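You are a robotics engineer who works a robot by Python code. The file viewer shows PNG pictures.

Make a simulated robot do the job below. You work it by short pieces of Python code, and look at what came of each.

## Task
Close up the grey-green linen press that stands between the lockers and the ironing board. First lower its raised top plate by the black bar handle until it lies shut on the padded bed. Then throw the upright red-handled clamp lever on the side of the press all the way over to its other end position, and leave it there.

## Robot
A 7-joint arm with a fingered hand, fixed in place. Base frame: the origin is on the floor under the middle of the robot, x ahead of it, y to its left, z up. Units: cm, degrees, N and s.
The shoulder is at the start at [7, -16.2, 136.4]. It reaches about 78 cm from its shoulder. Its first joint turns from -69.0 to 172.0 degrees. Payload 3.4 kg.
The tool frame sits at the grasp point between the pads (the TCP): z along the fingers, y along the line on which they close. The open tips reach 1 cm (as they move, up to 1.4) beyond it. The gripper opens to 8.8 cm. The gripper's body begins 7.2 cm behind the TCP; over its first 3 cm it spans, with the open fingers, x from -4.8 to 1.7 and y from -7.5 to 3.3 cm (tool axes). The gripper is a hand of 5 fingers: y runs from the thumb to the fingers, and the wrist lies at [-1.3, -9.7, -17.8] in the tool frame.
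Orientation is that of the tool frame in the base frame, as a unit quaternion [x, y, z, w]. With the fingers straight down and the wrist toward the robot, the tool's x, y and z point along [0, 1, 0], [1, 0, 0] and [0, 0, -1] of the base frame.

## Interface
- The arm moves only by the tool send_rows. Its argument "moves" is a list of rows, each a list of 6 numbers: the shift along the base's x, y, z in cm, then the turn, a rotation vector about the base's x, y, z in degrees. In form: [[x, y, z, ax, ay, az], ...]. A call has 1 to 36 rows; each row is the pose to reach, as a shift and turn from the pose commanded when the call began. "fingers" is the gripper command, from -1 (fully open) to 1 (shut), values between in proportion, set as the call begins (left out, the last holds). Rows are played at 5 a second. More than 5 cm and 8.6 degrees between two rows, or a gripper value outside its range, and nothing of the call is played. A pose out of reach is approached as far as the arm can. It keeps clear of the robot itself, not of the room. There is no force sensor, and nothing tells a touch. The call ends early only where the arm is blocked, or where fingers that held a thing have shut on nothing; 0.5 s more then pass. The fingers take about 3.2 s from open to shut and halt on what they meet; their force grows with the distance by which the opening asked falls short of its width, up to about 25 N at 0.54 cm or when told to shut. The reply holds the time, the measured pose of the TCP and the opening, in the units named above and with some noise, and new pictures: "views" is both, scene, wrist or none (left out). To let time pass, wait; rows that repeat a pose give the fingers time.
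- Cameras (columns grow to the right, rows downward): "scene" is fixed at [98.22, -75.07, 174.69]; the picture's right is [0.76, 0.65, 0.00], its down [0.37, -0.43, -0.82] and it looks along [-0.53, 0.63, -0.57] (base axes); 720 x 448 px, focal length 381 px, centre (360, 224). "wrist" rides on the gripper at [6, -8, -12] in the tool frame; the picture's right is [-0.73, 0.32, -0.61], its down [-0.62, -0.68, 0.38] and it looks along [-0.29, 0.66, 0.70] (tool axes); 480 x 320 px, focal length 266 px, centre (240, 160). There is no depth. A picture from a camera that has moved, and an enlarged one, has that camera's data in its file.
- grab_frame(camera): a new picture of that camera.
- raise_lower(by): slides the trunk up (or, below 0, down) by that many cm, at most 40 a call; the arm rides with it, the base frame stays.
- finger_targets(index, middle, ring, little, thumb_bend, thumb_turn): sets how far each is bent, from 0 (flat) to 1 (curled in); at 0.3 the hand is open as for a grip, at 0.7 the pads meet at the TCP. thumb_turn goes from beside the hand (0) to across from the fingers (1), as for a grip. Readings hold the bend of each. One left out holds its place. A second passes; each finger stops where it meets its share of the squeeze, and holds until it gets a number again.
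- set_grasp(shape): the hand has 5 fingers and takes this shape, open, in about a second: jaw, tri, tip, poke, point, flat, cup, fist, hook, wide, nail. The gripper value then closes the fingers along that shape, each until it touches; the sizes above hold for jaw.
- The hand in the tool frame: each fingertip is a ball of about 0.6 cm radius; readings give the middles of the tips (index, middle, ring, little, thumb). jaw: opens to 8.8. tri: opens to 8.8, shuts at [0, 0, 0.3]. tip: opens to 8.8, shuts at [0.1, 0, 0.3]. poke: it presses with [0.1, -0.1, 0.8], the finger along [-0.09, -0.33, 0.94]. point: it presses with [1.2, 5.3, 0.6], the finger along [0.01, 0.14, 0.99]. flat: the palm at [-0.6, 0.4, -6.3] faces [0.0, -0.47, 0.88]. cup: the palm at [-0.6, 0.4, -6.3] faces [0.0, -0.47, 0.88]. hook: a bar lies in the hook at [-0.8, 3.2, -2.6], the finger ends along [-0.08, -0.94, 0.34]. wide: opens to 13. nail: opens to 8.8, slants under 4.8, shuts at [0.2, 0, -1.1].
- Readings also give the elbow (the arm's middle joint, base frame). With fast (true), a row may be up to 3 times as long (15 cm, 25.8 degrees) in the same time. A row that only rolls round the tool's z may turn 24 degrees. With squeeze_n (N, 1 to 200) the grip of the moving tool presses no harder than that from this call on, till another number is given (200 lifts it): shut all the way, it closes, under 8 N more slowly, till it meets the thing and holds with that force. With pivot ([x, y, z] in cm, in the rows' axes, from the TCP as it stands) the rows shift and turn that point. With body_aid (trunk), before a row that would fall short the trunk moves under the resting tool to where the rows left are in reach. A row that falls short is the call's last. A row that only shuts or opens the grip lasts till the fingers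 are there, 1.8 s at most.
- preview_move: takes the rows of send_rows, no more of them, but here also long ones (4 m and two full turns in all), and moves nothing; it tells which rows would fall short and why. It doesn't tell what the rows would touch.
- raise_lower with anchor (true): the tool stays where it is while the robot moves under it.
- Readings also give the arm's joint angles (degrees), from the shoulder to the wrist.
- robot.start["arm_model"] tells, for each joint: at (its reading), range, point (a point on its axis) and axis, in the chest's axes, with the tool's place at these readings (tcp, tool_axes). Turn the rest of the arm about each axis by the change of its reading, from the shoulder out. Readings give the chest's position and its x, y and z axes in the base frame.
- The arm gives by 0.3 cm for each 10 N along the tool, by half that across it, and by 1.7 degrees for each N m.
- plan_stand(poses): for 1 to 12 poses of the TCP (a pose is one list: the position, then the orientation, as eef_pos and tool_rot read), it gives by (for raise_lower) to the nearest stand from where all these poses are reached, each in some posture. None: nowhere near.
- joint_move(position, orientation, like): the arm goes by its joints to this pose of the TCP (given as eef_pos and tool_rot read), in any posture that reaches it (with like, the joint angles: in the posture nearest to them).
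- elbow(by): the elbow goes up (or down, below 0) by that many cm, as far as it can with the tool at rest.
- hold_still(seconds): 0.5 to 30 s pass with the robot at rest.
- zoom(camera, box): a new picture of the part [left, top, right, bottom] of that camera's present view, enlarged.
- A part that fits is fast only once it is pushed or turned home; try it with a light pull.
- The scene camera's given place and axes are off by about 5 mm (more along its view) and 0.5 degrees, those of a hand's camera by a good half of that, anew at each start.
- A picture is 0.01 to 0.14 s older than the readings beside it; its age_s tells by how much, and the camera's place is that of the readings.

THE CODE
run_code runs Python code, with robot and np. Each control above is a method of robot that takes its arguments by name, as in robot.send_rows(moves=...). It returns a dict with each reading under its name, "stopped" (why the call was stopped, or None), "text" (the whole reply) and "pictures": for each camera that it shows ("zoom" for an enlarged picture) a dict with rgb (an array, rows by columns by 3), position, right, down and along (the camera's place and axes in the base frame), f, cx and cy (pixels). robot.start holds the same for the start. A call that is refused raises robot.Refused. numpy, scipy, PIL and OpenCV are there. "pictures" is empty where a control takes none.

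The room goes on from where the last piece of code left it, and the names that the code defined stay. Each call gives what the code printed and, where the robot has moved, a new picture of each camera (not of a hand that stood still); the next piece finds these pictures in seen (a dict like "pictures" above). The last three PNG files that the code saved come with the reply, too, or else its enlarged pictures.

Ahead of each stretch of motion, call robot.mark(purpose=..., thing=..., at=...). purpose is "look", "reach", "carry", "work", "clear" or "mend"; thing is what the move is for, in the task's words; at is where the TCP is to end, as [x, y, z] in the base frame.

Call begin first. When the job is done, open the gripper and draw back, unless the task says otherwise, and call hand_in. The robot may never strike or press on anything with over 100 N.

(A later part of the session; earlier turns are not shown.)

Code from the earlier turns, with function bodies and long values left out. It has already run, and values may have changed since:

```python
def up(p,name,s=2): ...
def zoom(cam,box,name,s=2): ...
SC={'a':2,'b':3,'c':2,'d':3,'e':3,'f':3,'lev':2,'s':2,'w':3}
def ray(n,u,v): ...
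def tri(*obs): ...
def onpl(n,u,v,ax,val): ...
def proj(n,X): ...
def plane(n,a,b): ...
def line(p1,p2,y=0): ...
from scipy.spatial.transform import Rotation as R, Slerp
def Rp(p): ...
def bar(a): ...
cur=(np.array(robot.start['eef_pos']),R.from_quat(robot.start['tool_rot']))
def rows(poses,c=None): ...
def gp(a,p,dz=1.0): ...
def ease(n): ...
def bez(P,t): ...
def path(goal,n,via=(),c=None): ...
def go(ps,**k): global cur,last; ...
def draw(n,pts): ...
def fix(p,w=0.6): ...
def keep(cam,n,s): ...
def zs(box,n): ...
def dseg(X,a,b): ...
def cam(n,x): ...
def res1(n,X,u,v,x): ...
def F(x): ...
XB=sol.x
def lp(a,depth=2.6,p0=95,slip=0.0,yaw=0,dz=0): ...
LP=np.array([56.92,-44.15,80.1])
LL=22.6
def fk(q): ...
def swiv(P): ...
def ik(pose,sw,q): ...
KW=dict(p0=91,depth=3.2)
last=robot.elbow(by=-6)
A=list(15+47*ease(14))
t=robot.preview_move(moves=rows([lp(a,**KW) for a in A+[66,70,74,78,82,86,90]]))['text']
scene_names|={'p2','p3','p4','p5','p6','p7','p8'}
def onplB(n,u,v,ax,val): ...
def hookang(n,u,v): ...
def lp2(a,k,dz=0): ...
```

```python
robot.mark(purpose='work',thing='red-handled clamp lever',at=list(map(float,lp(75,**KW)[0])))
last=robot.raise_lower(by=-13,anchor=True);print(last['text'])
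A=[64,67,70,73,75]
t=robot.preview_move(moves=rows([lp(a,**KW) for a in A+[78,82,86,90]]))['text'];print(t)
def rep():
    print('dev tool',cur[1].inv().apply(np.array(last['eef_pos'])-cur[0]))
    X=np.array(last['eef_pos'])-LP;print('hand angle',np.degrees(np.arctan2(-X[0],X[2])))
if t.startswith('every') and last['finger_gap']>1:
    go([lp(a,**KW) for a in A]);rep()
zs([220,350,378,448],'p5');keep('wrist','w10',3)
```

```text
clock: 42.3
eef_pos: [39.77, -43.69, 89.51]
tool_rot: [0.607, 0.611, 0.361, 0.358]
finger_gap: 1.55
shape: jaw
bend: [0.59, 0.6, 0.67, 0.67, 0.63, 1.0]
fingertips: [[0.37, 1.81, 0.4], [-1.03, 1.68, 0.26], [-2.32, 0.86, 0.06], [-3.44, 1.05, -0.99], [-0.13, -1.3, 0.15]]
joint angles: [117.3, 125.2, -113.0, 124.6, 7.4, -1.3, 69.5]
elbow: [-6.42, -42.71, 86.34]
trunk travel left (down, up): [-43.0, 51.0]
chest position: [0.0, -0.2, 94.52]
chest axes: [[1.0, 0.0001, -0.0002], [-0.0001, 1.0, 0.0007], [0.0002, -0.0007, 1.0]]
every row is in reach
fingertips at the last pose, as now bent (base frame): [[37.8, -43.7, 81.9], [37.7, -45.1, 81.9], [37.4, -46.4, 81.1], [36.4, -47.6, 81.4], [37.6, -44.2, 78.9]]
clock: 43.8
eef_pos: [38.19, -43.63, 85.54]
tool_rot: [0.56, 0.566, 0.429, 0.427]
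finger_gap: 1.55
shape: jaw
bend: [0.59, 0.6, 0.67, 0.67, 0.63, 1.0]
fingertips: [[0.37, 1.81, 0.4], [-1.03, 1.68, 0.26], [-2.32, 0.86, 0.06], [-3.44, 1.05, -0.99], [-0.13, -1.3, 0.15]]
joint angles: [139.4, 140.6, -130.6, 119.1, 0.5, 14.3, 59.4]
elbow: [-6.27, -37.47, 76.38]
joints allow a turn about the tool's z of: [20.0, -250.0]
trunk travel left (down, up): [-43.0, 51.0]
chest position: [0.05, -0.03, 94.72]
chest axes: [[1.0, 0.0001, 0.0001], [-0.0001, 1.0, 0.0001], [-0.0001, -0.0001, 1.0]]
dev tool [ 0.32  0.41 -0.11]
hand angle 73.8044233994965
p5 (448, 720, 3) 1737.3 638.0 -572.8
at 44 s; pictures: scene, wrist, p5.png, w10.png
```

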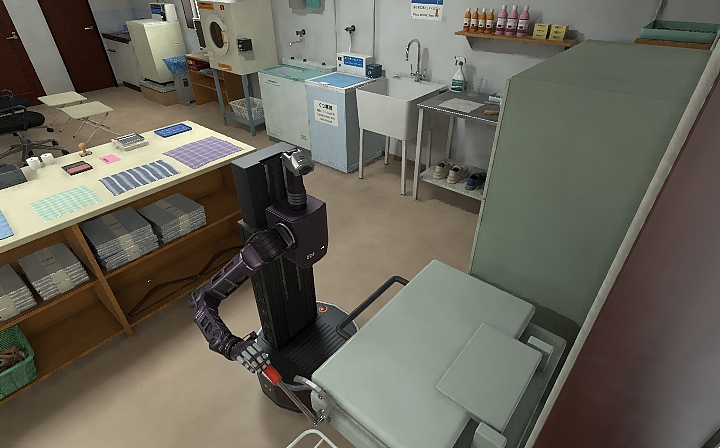

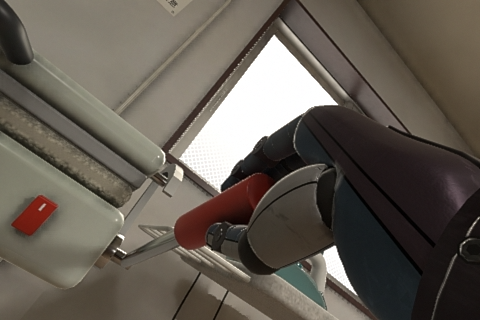

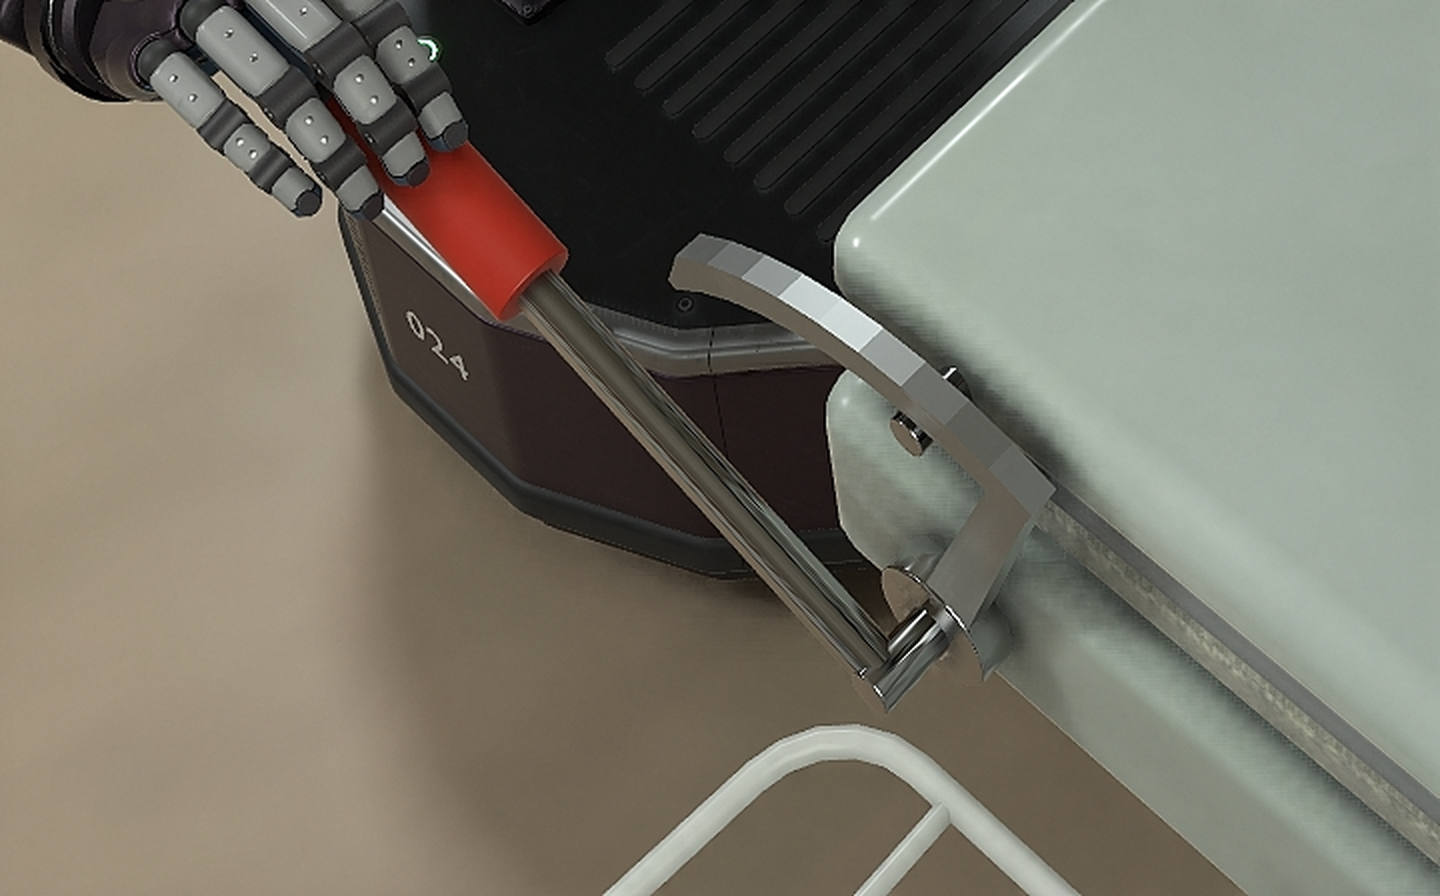

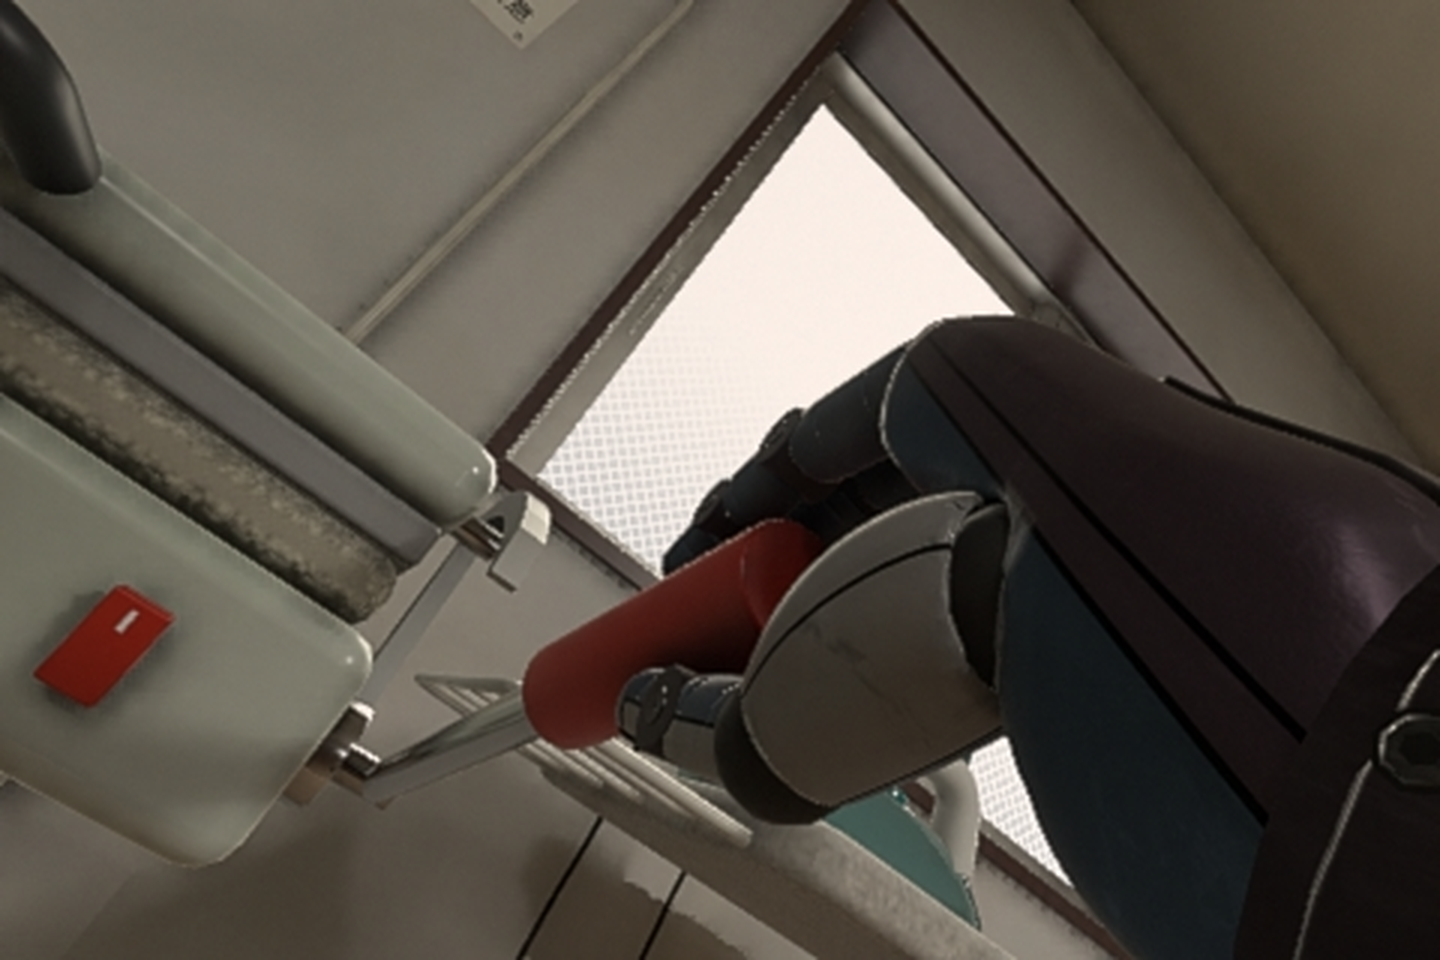

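```python
def ang(n,u,v,y=-42.42):
    X=onplB(n,u,v,1,y)-LP;return round(float(np.degrees(np.arctan2(X[2],X[0]))),1),round(float(np.hypot(X[0],X[2])),2)
print('inner corner',ang('i',997,868),ang('p3',922,811),ang('p4',1043,555),ang('p5',985,488))
print('grip foot',ang('p4',550,250,-44.15),ang('p5',535,287,-44.15))
print(robot.preview_move(moves=rows([lp(a,**KW) for a in range(78,100,2)]))['text'])
```

```text
inner corner (2.9, 9.91) (15.8, 9.98) (62.7, 10.28) (74.7, 10.4)
grip foot (149.5, 14.66) (162.1, 14.58)
would fall short: row 9, 10, 11 (row 9: joint 2, 3 at its end (1 is at the shoulder); short by 0.4 cm and 1.0 degrees; another posture of the arm reaches the last pose; with body_aid the robot looks for a place from which the rows are in reach)
fingertips at the last pose, as now bent (base frame): [[37.8, -43.7, 79.3], [37.7, -45.1, 79.3], [37.5, -46.4, 78.4], [36.5, -47.6, 78.5], [38.0, -44.2, 76.3]]
at 44 s; pictures: scene, wrist
```

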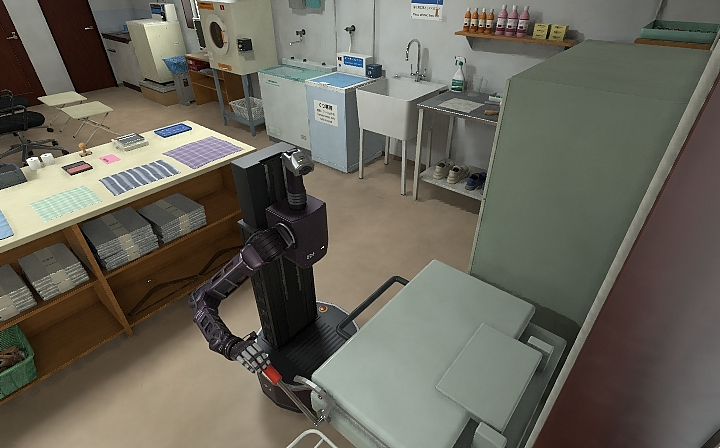

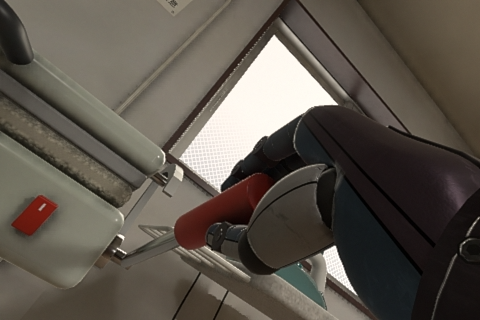

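```python
robot.mark(purpose='work',thing='red-handled clamp lever',at=list(map(float,lp(84,**KW)[0])))
a=75
while a<88:
    go([lp(a+1.75,**KW),lp(a+3.5,**KW)]);a+=3.5;rep()
    dev=cur[1].inv().apply(np.array(last['eef_pos'])-cur[0])[1]+np.mean([last['fingertips'][i][1] for i in(0,1)])-1.75
    print('>>>',a,dev)
    if dev>0.8 or last['stopped']:break
zs([220,350,378,448],'p6');keep('wrist','w11',3)
```

```text
clock: 44.9
eef_pos: [37.95, -43.71, 84.28]
tool_rot: [0.548, 0.554, 0.444, 0.442]
finger_gap: 1.55
shape: jaw
bend: [0.59, 0.6, 0.67, 0.67, 0.63, 1.0]
fingertips: [[0.37, 1.81, 0.4], [-1.03, 1.68, 0.26], [-2.32, 0.86, 0.06], [-3.44, 1.05, -0.99], [-0.13, -1.3, 0.15]]
joint angles: [142.9, 144.2, -132.9, 116.9, -0.4, 19.0, 56.8]
elbow: [-5.58, -35.95, 74.54]
joints allow a turn about the tool's z of: [10.0, -240.0]
trunk travel left (down, up): [-43.0, 51.0]
chest position: [0.07, -0.04, 94.72]
chest axes: [[1.0, 0.0001, -0.0001], [-0.0001, 1.0, 0.0002], [0.0001, -0.0002, 1.0]]
dev tool [ 0.24  0.31 -0.03]
hand angle 77.5735689167456
>>> 78.5 0.30863451823881816
clock: 45.5
eef_pos: [37.68, -43.59, 83.29]
tool_rot: [0.536, 0.538, 0.46, 0.46]
finger_gap: 1.56
shape: jaw
bend: [0.59, 0.6, 0.67, 0.67, 0.63, 1.0]
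fingertips: [[0.37, 1.81, 0.4], [-1.03, 1.68, 0.26], [-2.32, 0.86, 0.06], [-3.44, 1.05, -0.99], [-0.13, -1.3, 0.15]]
joint angles: [145.3, 146.5, -135.3, 114.4, 3.9, 23.7, 50.0]
elbow: [-5.33, -34.87, 73.21]
joints allow a turn about the tool's z of: [10.0, -240.0]
trunk travel left (down, up): [-43.0, 51.0]
chest position: [-0.06, -0.03, 94.29]
chest axes: [[1.0, -0.0001, 0.0001], [0.0001, 1.0, 0.0005], [-0.0001, -0.0005, 1.0]]
dev tool [ 0.36  0.48 -0.11]
hand angle 80.58597566430183
>>> 82.0 0.47450338400776415
clock: 46.4
eef_pos: [37.57, -43.76, 82.37]
tool_rot: [0.518, 0.524, 0.478, 0.478]
finger_gap: 1.53
shape: jaw
bend: [0.55, 0.53, 0.67, 0.67, 0.66, 1.0]
fingertips: [[0.92, 2.01, 0.43], [-1.1, 2.31, 0.49], [-2.32, 0.86, 0.06], [-3.44, 1.05, -0.99], [0.04, -0.59, 0.02]]
joint angles: [145.8, 146.2, -139.0, 110.6, 13.3, 30.5, 39.2]
elbow: [-4.97, -34.95, 72.91]
joints allow a turn about the tool's z of: [20.0, -230.0]
trunk travel left (down, up): [-43.0, 51.0]
chest position: [-0.06, -0.13, 94.38]
chest axes: [[1.0, -0.0001, 0.0007], [0.0001, 1.0, 0.0002], [-0.0007, -0.0002, 1.0]]
dev tool [ 0.19  0.74 -0.08]
hand angle 83.30906191639632
>>> 85.5 1.153510743910462
p6 (448, 720, 3) 1737.3 638.0 -572.8
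Traceback (most recent call last):
  File "code30", line 9, in <module>
    zs([220,350,378,448],'p6');keep('wrist','w11',3)
    ~~^^^^^^^^^^^^^^^^^^^^^^^^
  File "code11", line 5, in zs
    zoom('scene',box,n);Z[n]=fix(Z[n]);SC[n]=2
                             ~~~^^^^^^
  File "code9", line 10, in fix
    q['position']=np.array(S0['position'])-(1-w)*dep*(ang[0]*S0['right']+ang[1]*S0['down'])
                                                      ~~~^^^
TypeError: 'function' object is not subscriptable
at 46 s; pictures: scene, wrist, p6.png
```

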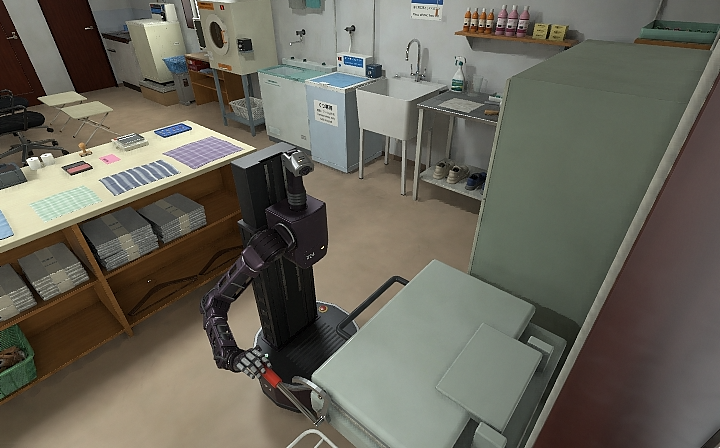

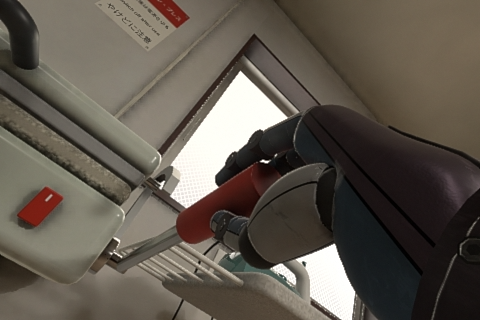

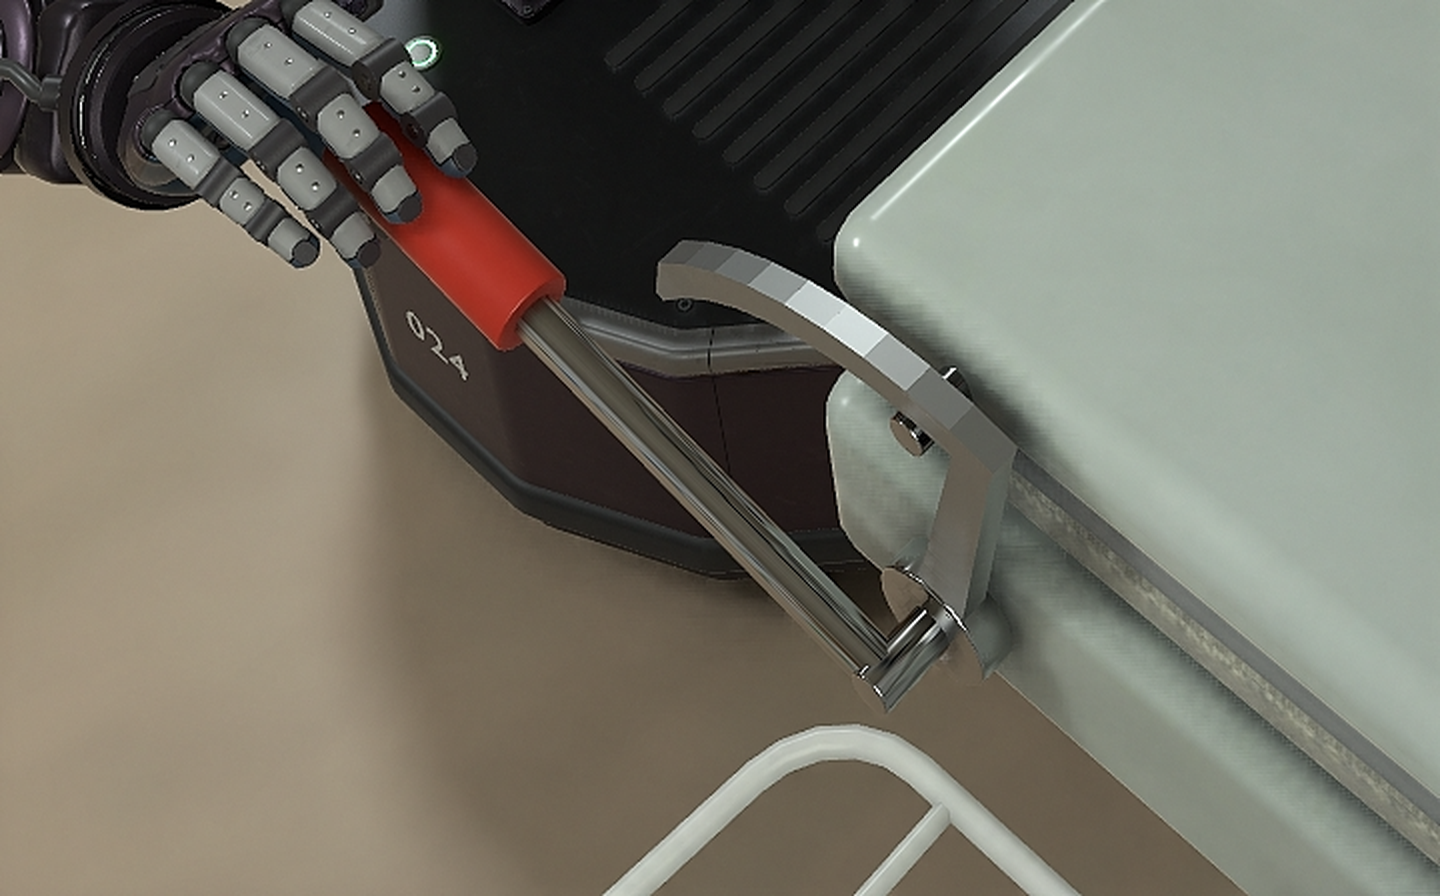

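```python
def fix(p,w=0): return p
SC['p6']=2
print('inner corner',ang('p6',950,456),'grip foot',ang('p6',533,317,-44.15),'pin',ang('p6',907,434,-42.6))
zs([295,385,345,416],'p7')
zoom('wrist',[110,145,215,215],'o2',3)
```

```text
inner corner (81.5, 10.27) grip foot (170.0, 14.58) pin (89.3, 9.9)
p7 (448, 720, 3) 5489.9 936.0 -2317.6
o2 (320, 480, 3) 1215.6 594.3 68.6
at 46 s; pictures: p7.png, o2.png
```

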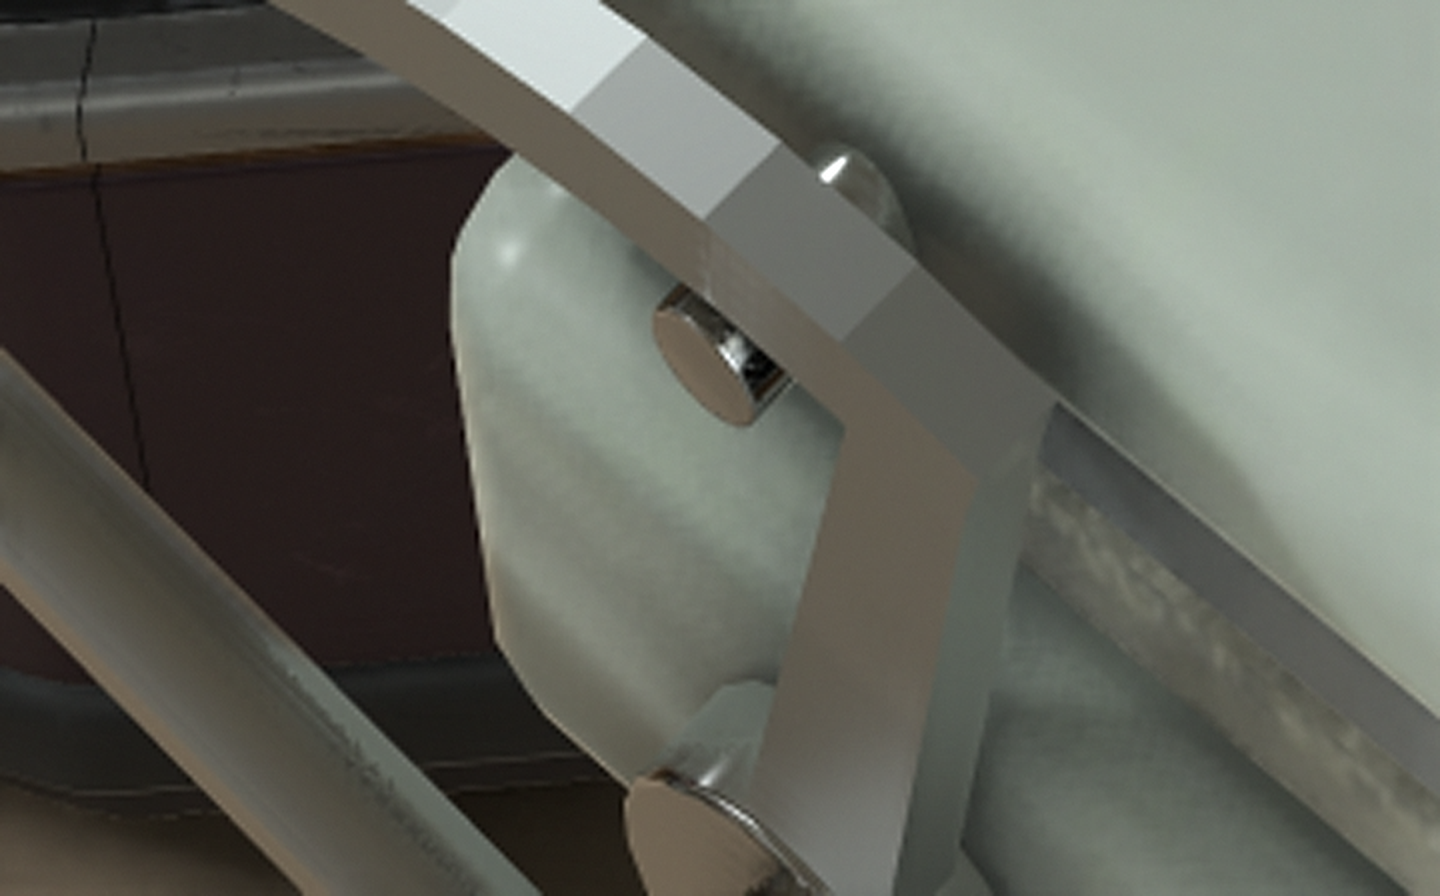

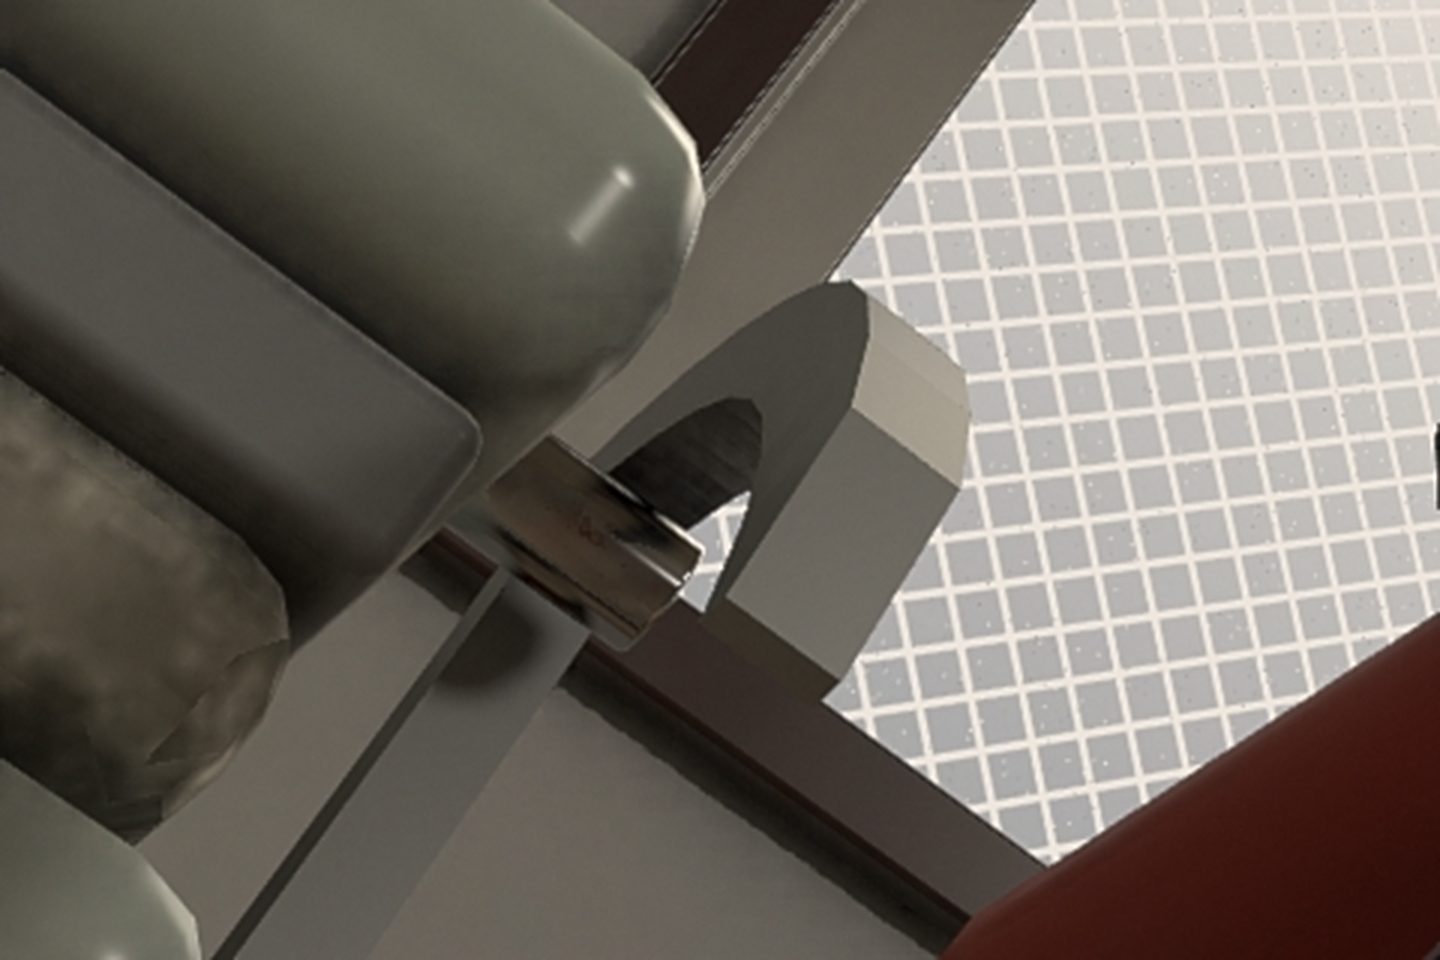

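```python
p0,r0=cur
end=(p0+r0.apply([0,0,-9])+[0,-4,9],Rp(25))
T=path(end,10,via=[p0+r0.apply([0,0,-7])+[0,-1,0.8],p0+r0.apply([0,0,-10])+[0,-3,3]])
tipL=LP+R.from_rotvec([0,-80,0],degrees=True).apply([0,0,LL])
tp=np.array([[0.54,3.88,0.27],[-0.94,3.76,0.36],[-2.34,4,0],[-3.61,4,-1.16],[0,-4.02,0.31],[0,-4.5,-3]])
cl=[round(float(dseg(p+r.apply(tp),LP,tipL)),1) for p,r in T];print(cl)
t=robot.preview_move(moves=rows(T))['text'];print(t)
if t.startswith('every') and min(cl)>2.2:
    robot.mark(purpose='clear',thing='red-handled clamp lever',at=list(map(float,end[0])))
    go([cur],fingers=-0.6)
    if last['finger_gap']>5: go(T,fingers=-1)
    zs([220,350,378,448],'p8');keep('wrist','w12',3);keep('scene','s2',2)
```

```text
[2.2, 2.3, 2.8, 4.2, 5.7, 7.1, 7.7, 8.2, 8.7, 9.1]
every row is in reach
fingertips at the last pose, as now bent (base frame): [[29.8, -47.1, 93.2], [29.9, -49.2, 93.5], [28.9, -50.4, 92.4], [28.1, -51.6, 93.0], [28.3, -48.1, 91.1]]
at 46 s; pictures: scene, wrist
```

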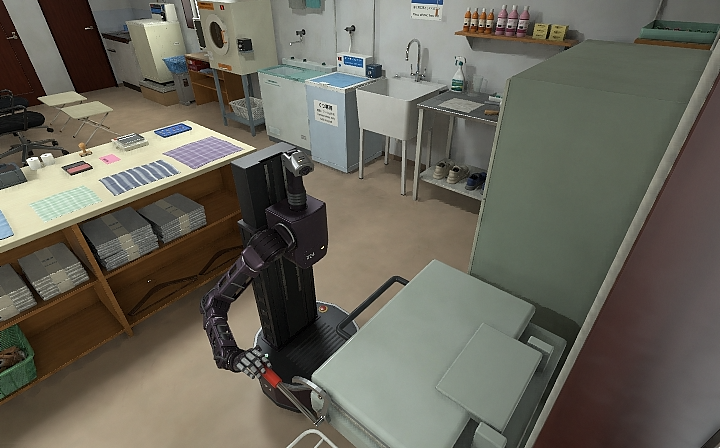

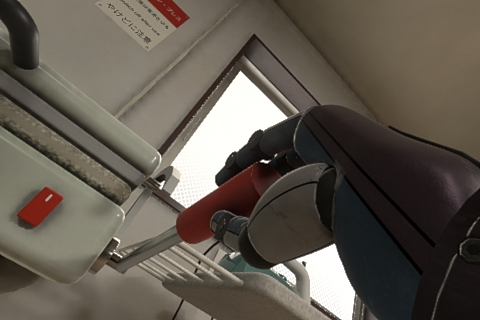

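```python
T=path(end,10,via=[p0+r0.apply([0,0,-6])+[0,-0.5,2.6],p0+r0.apply([0,0,-10])+[0,-3,3]])
cl=[round(float(dseg(p+r.apply(tp),LP,tipL)),1) for p,r in T];print(cl)
t=robot.preview_move(moves=rows(T))['text'];print(t)
if t.startswith('every') and min(cl)>2.2:
    robot.mark(purpose='clear',thing='red-handled clamp lever',at=list(map(float,end[0])))
    go([cur],fingers=-0.6)
    if last['finger_gap']>5: go(T,fingers=-1)
    zs([220,350,378,448],'p8');keep('wrist','w12',3);keep('scene','s2',2)
```

```text
[2.4, 2.9, 3.5, 4.6, 5.7, 6.7, 7.5, 8.2, 8.7, 9.1]
every row is in reach
fingertips at the last pose, as now bent (base frame): [[29.8, -47.1, 93.2], [29.9, -49.2, 93.5], [28.9, -50.4, 92.4], [28.1, -51.6, 93.0], [28.3, -48.1, 91.1]]
clock: 48.6
eef_pos: [37.54, -44.04, 81.74]
tool_rot: [0.525, 0.522, 0.476, 0.475]
finger_gap: 7.04
shape: jaw
bend: [0.38, 0.38, 0.38, 0.39, 0.37, 0.98]
fingertips: [[0.41, 4.16, 0.31], [-1.07, 4.05, 0.37], [-2.34, 4.21, -0.02], [-3.66, 4.21, -1.32], [0.03, -4.16, 0.29]]
joint angles: [145.5, 146.6, -139.2, 110.4, 13.2, 30.4, 39.1]
elbow: [-5.05, -34.79, 72.99]
joints allow a turn about the tool's z of: [20.0, -230.0]
trunk travel left (down, up): [-43.0, 51.0]
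chest position: [-0.07, -0.24, 94.41]
chest axes: [[1.0, 0.0, 0.0006], [0.0, 1.0, 0.0022], [-0.0006, -0.0022, 1.0]]
clock: 51.1
eef_pos: [28.48, -48.19, 91.49]
tool_rot: [0.597, 0.597, 0.379, 0.379]
finger_gap: 8.54
shape: jaw
bend: [0.31, 0.3, 0.3, 0.31, 0.32, 0.97]
fingertips: [[0.46, 4.9, 0.26], [-1.0, 5.08, 0.34], [-2.33, 4.98, 0.01], [-3.59, 4.8, -1.63], [-0.05, -5.04, 0.16]]
joint angles: [96.0, 141.5, -98.9, 121.0, 28.7, 24.2, 56.1]
elbow: [-15.52, -37.69, 91.75]
joints allow a turn about the tool's z of: [70.0, -250.0]
trunk travel left (down, up): [-43.0, 51.0]
chest position: [-0.12, -0.25, 94.37]
chest axes: [[1.0, 0.0, 0.0011], [0.0, 1.0, 0.0024], [-0.0011, -0.0024, 1.0]]
p8 (448, 720, 3) 1737.3 638.0 -572.8
at 51 s; pictures: scene, wrist, p8.png, w12.png, s2.png
```

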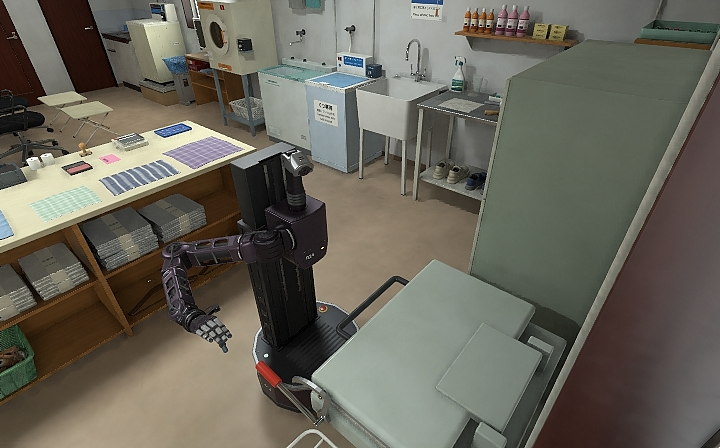

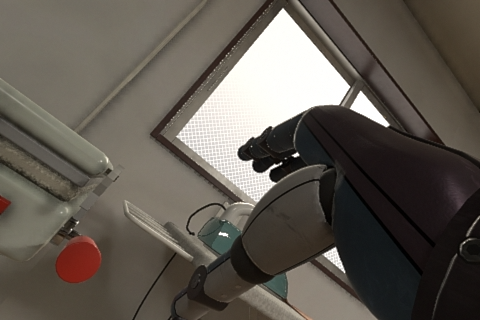

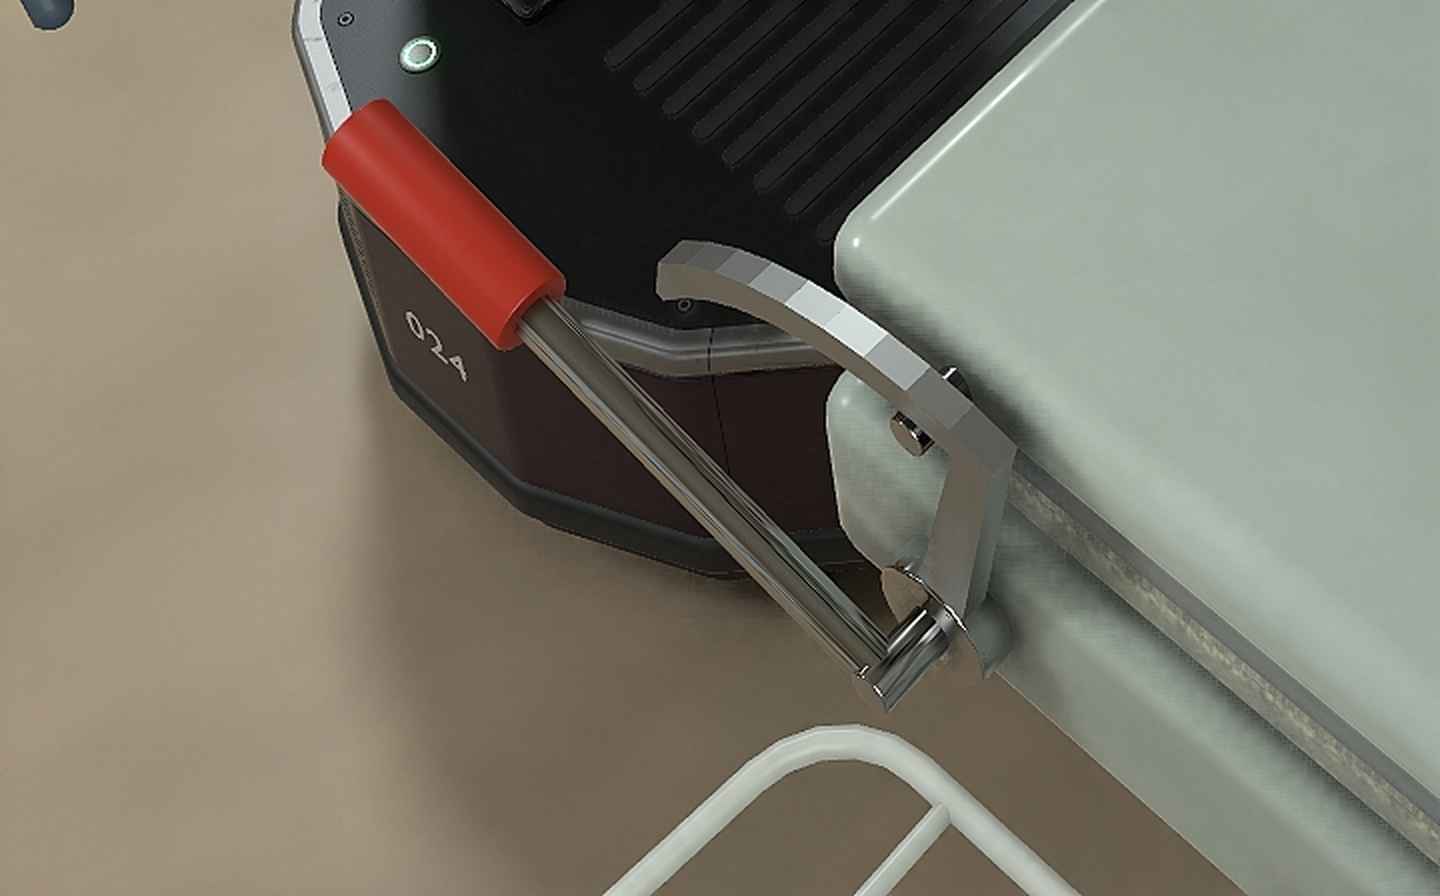

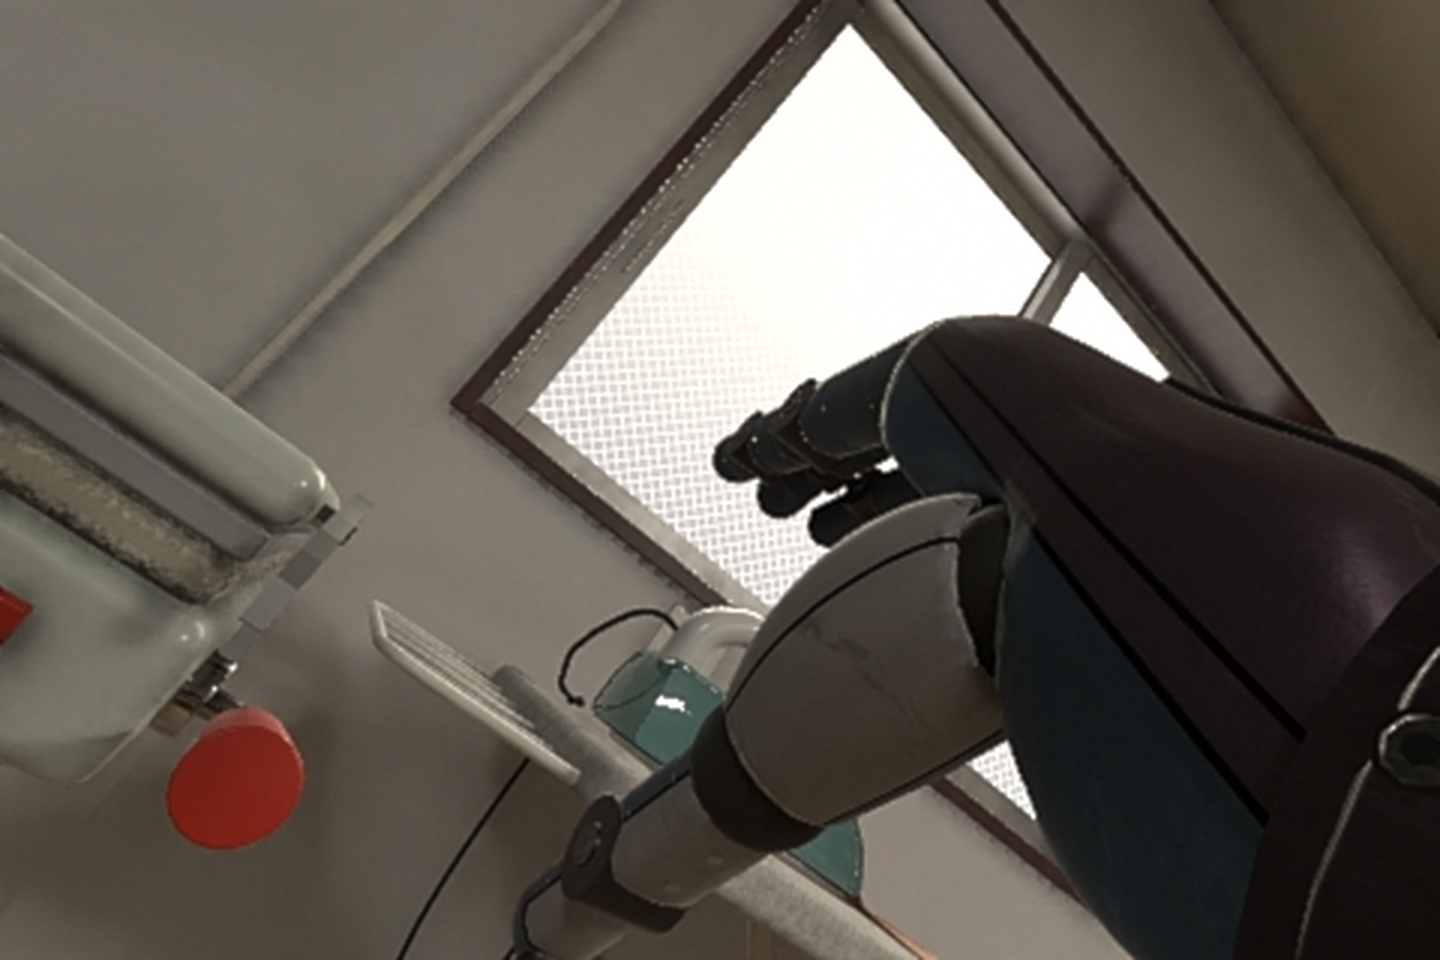

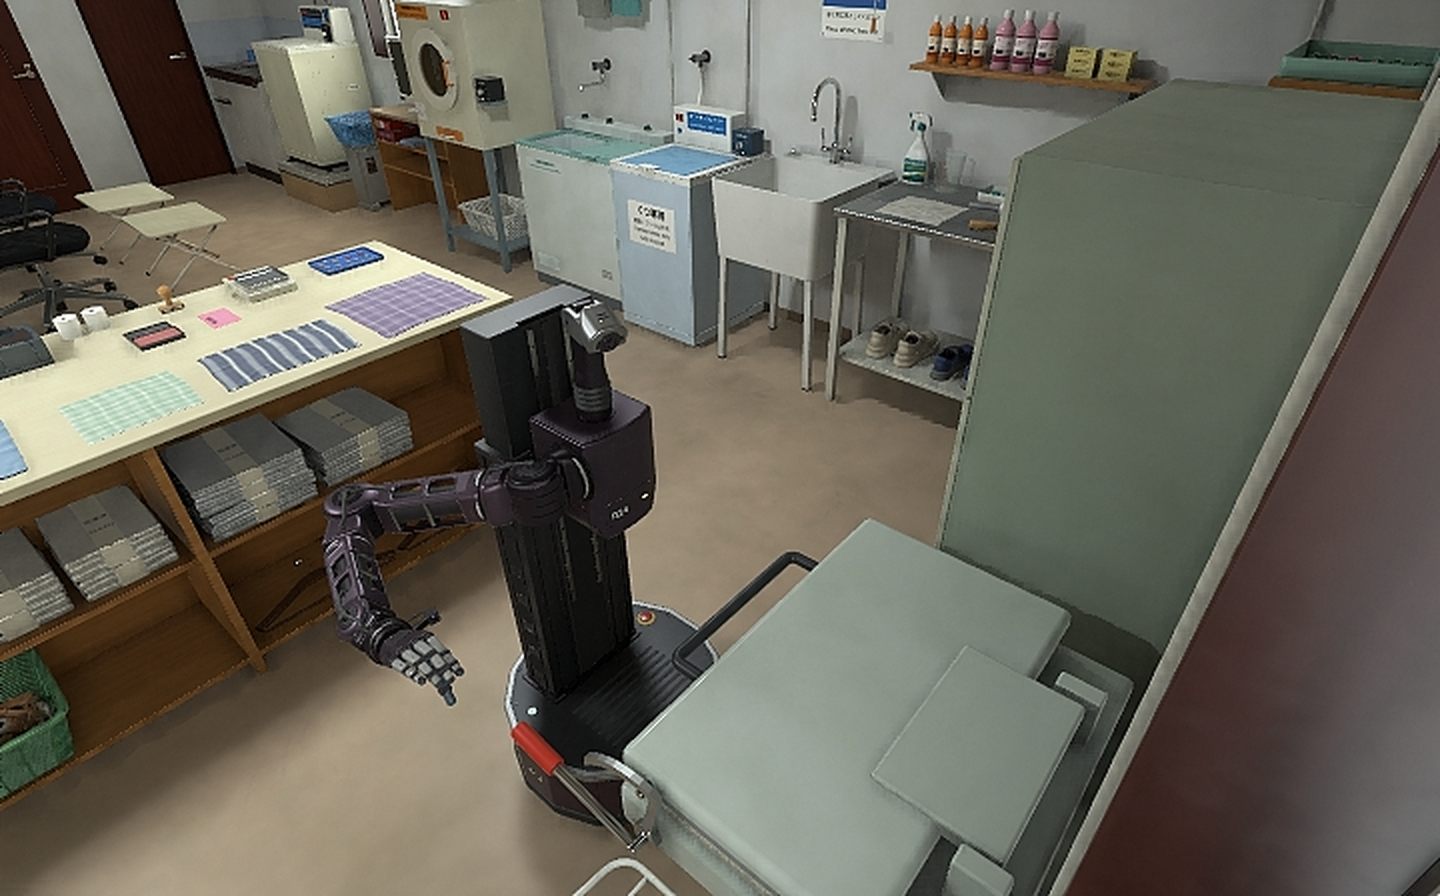

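Request:
hand_in()

```text
Handed in.
```

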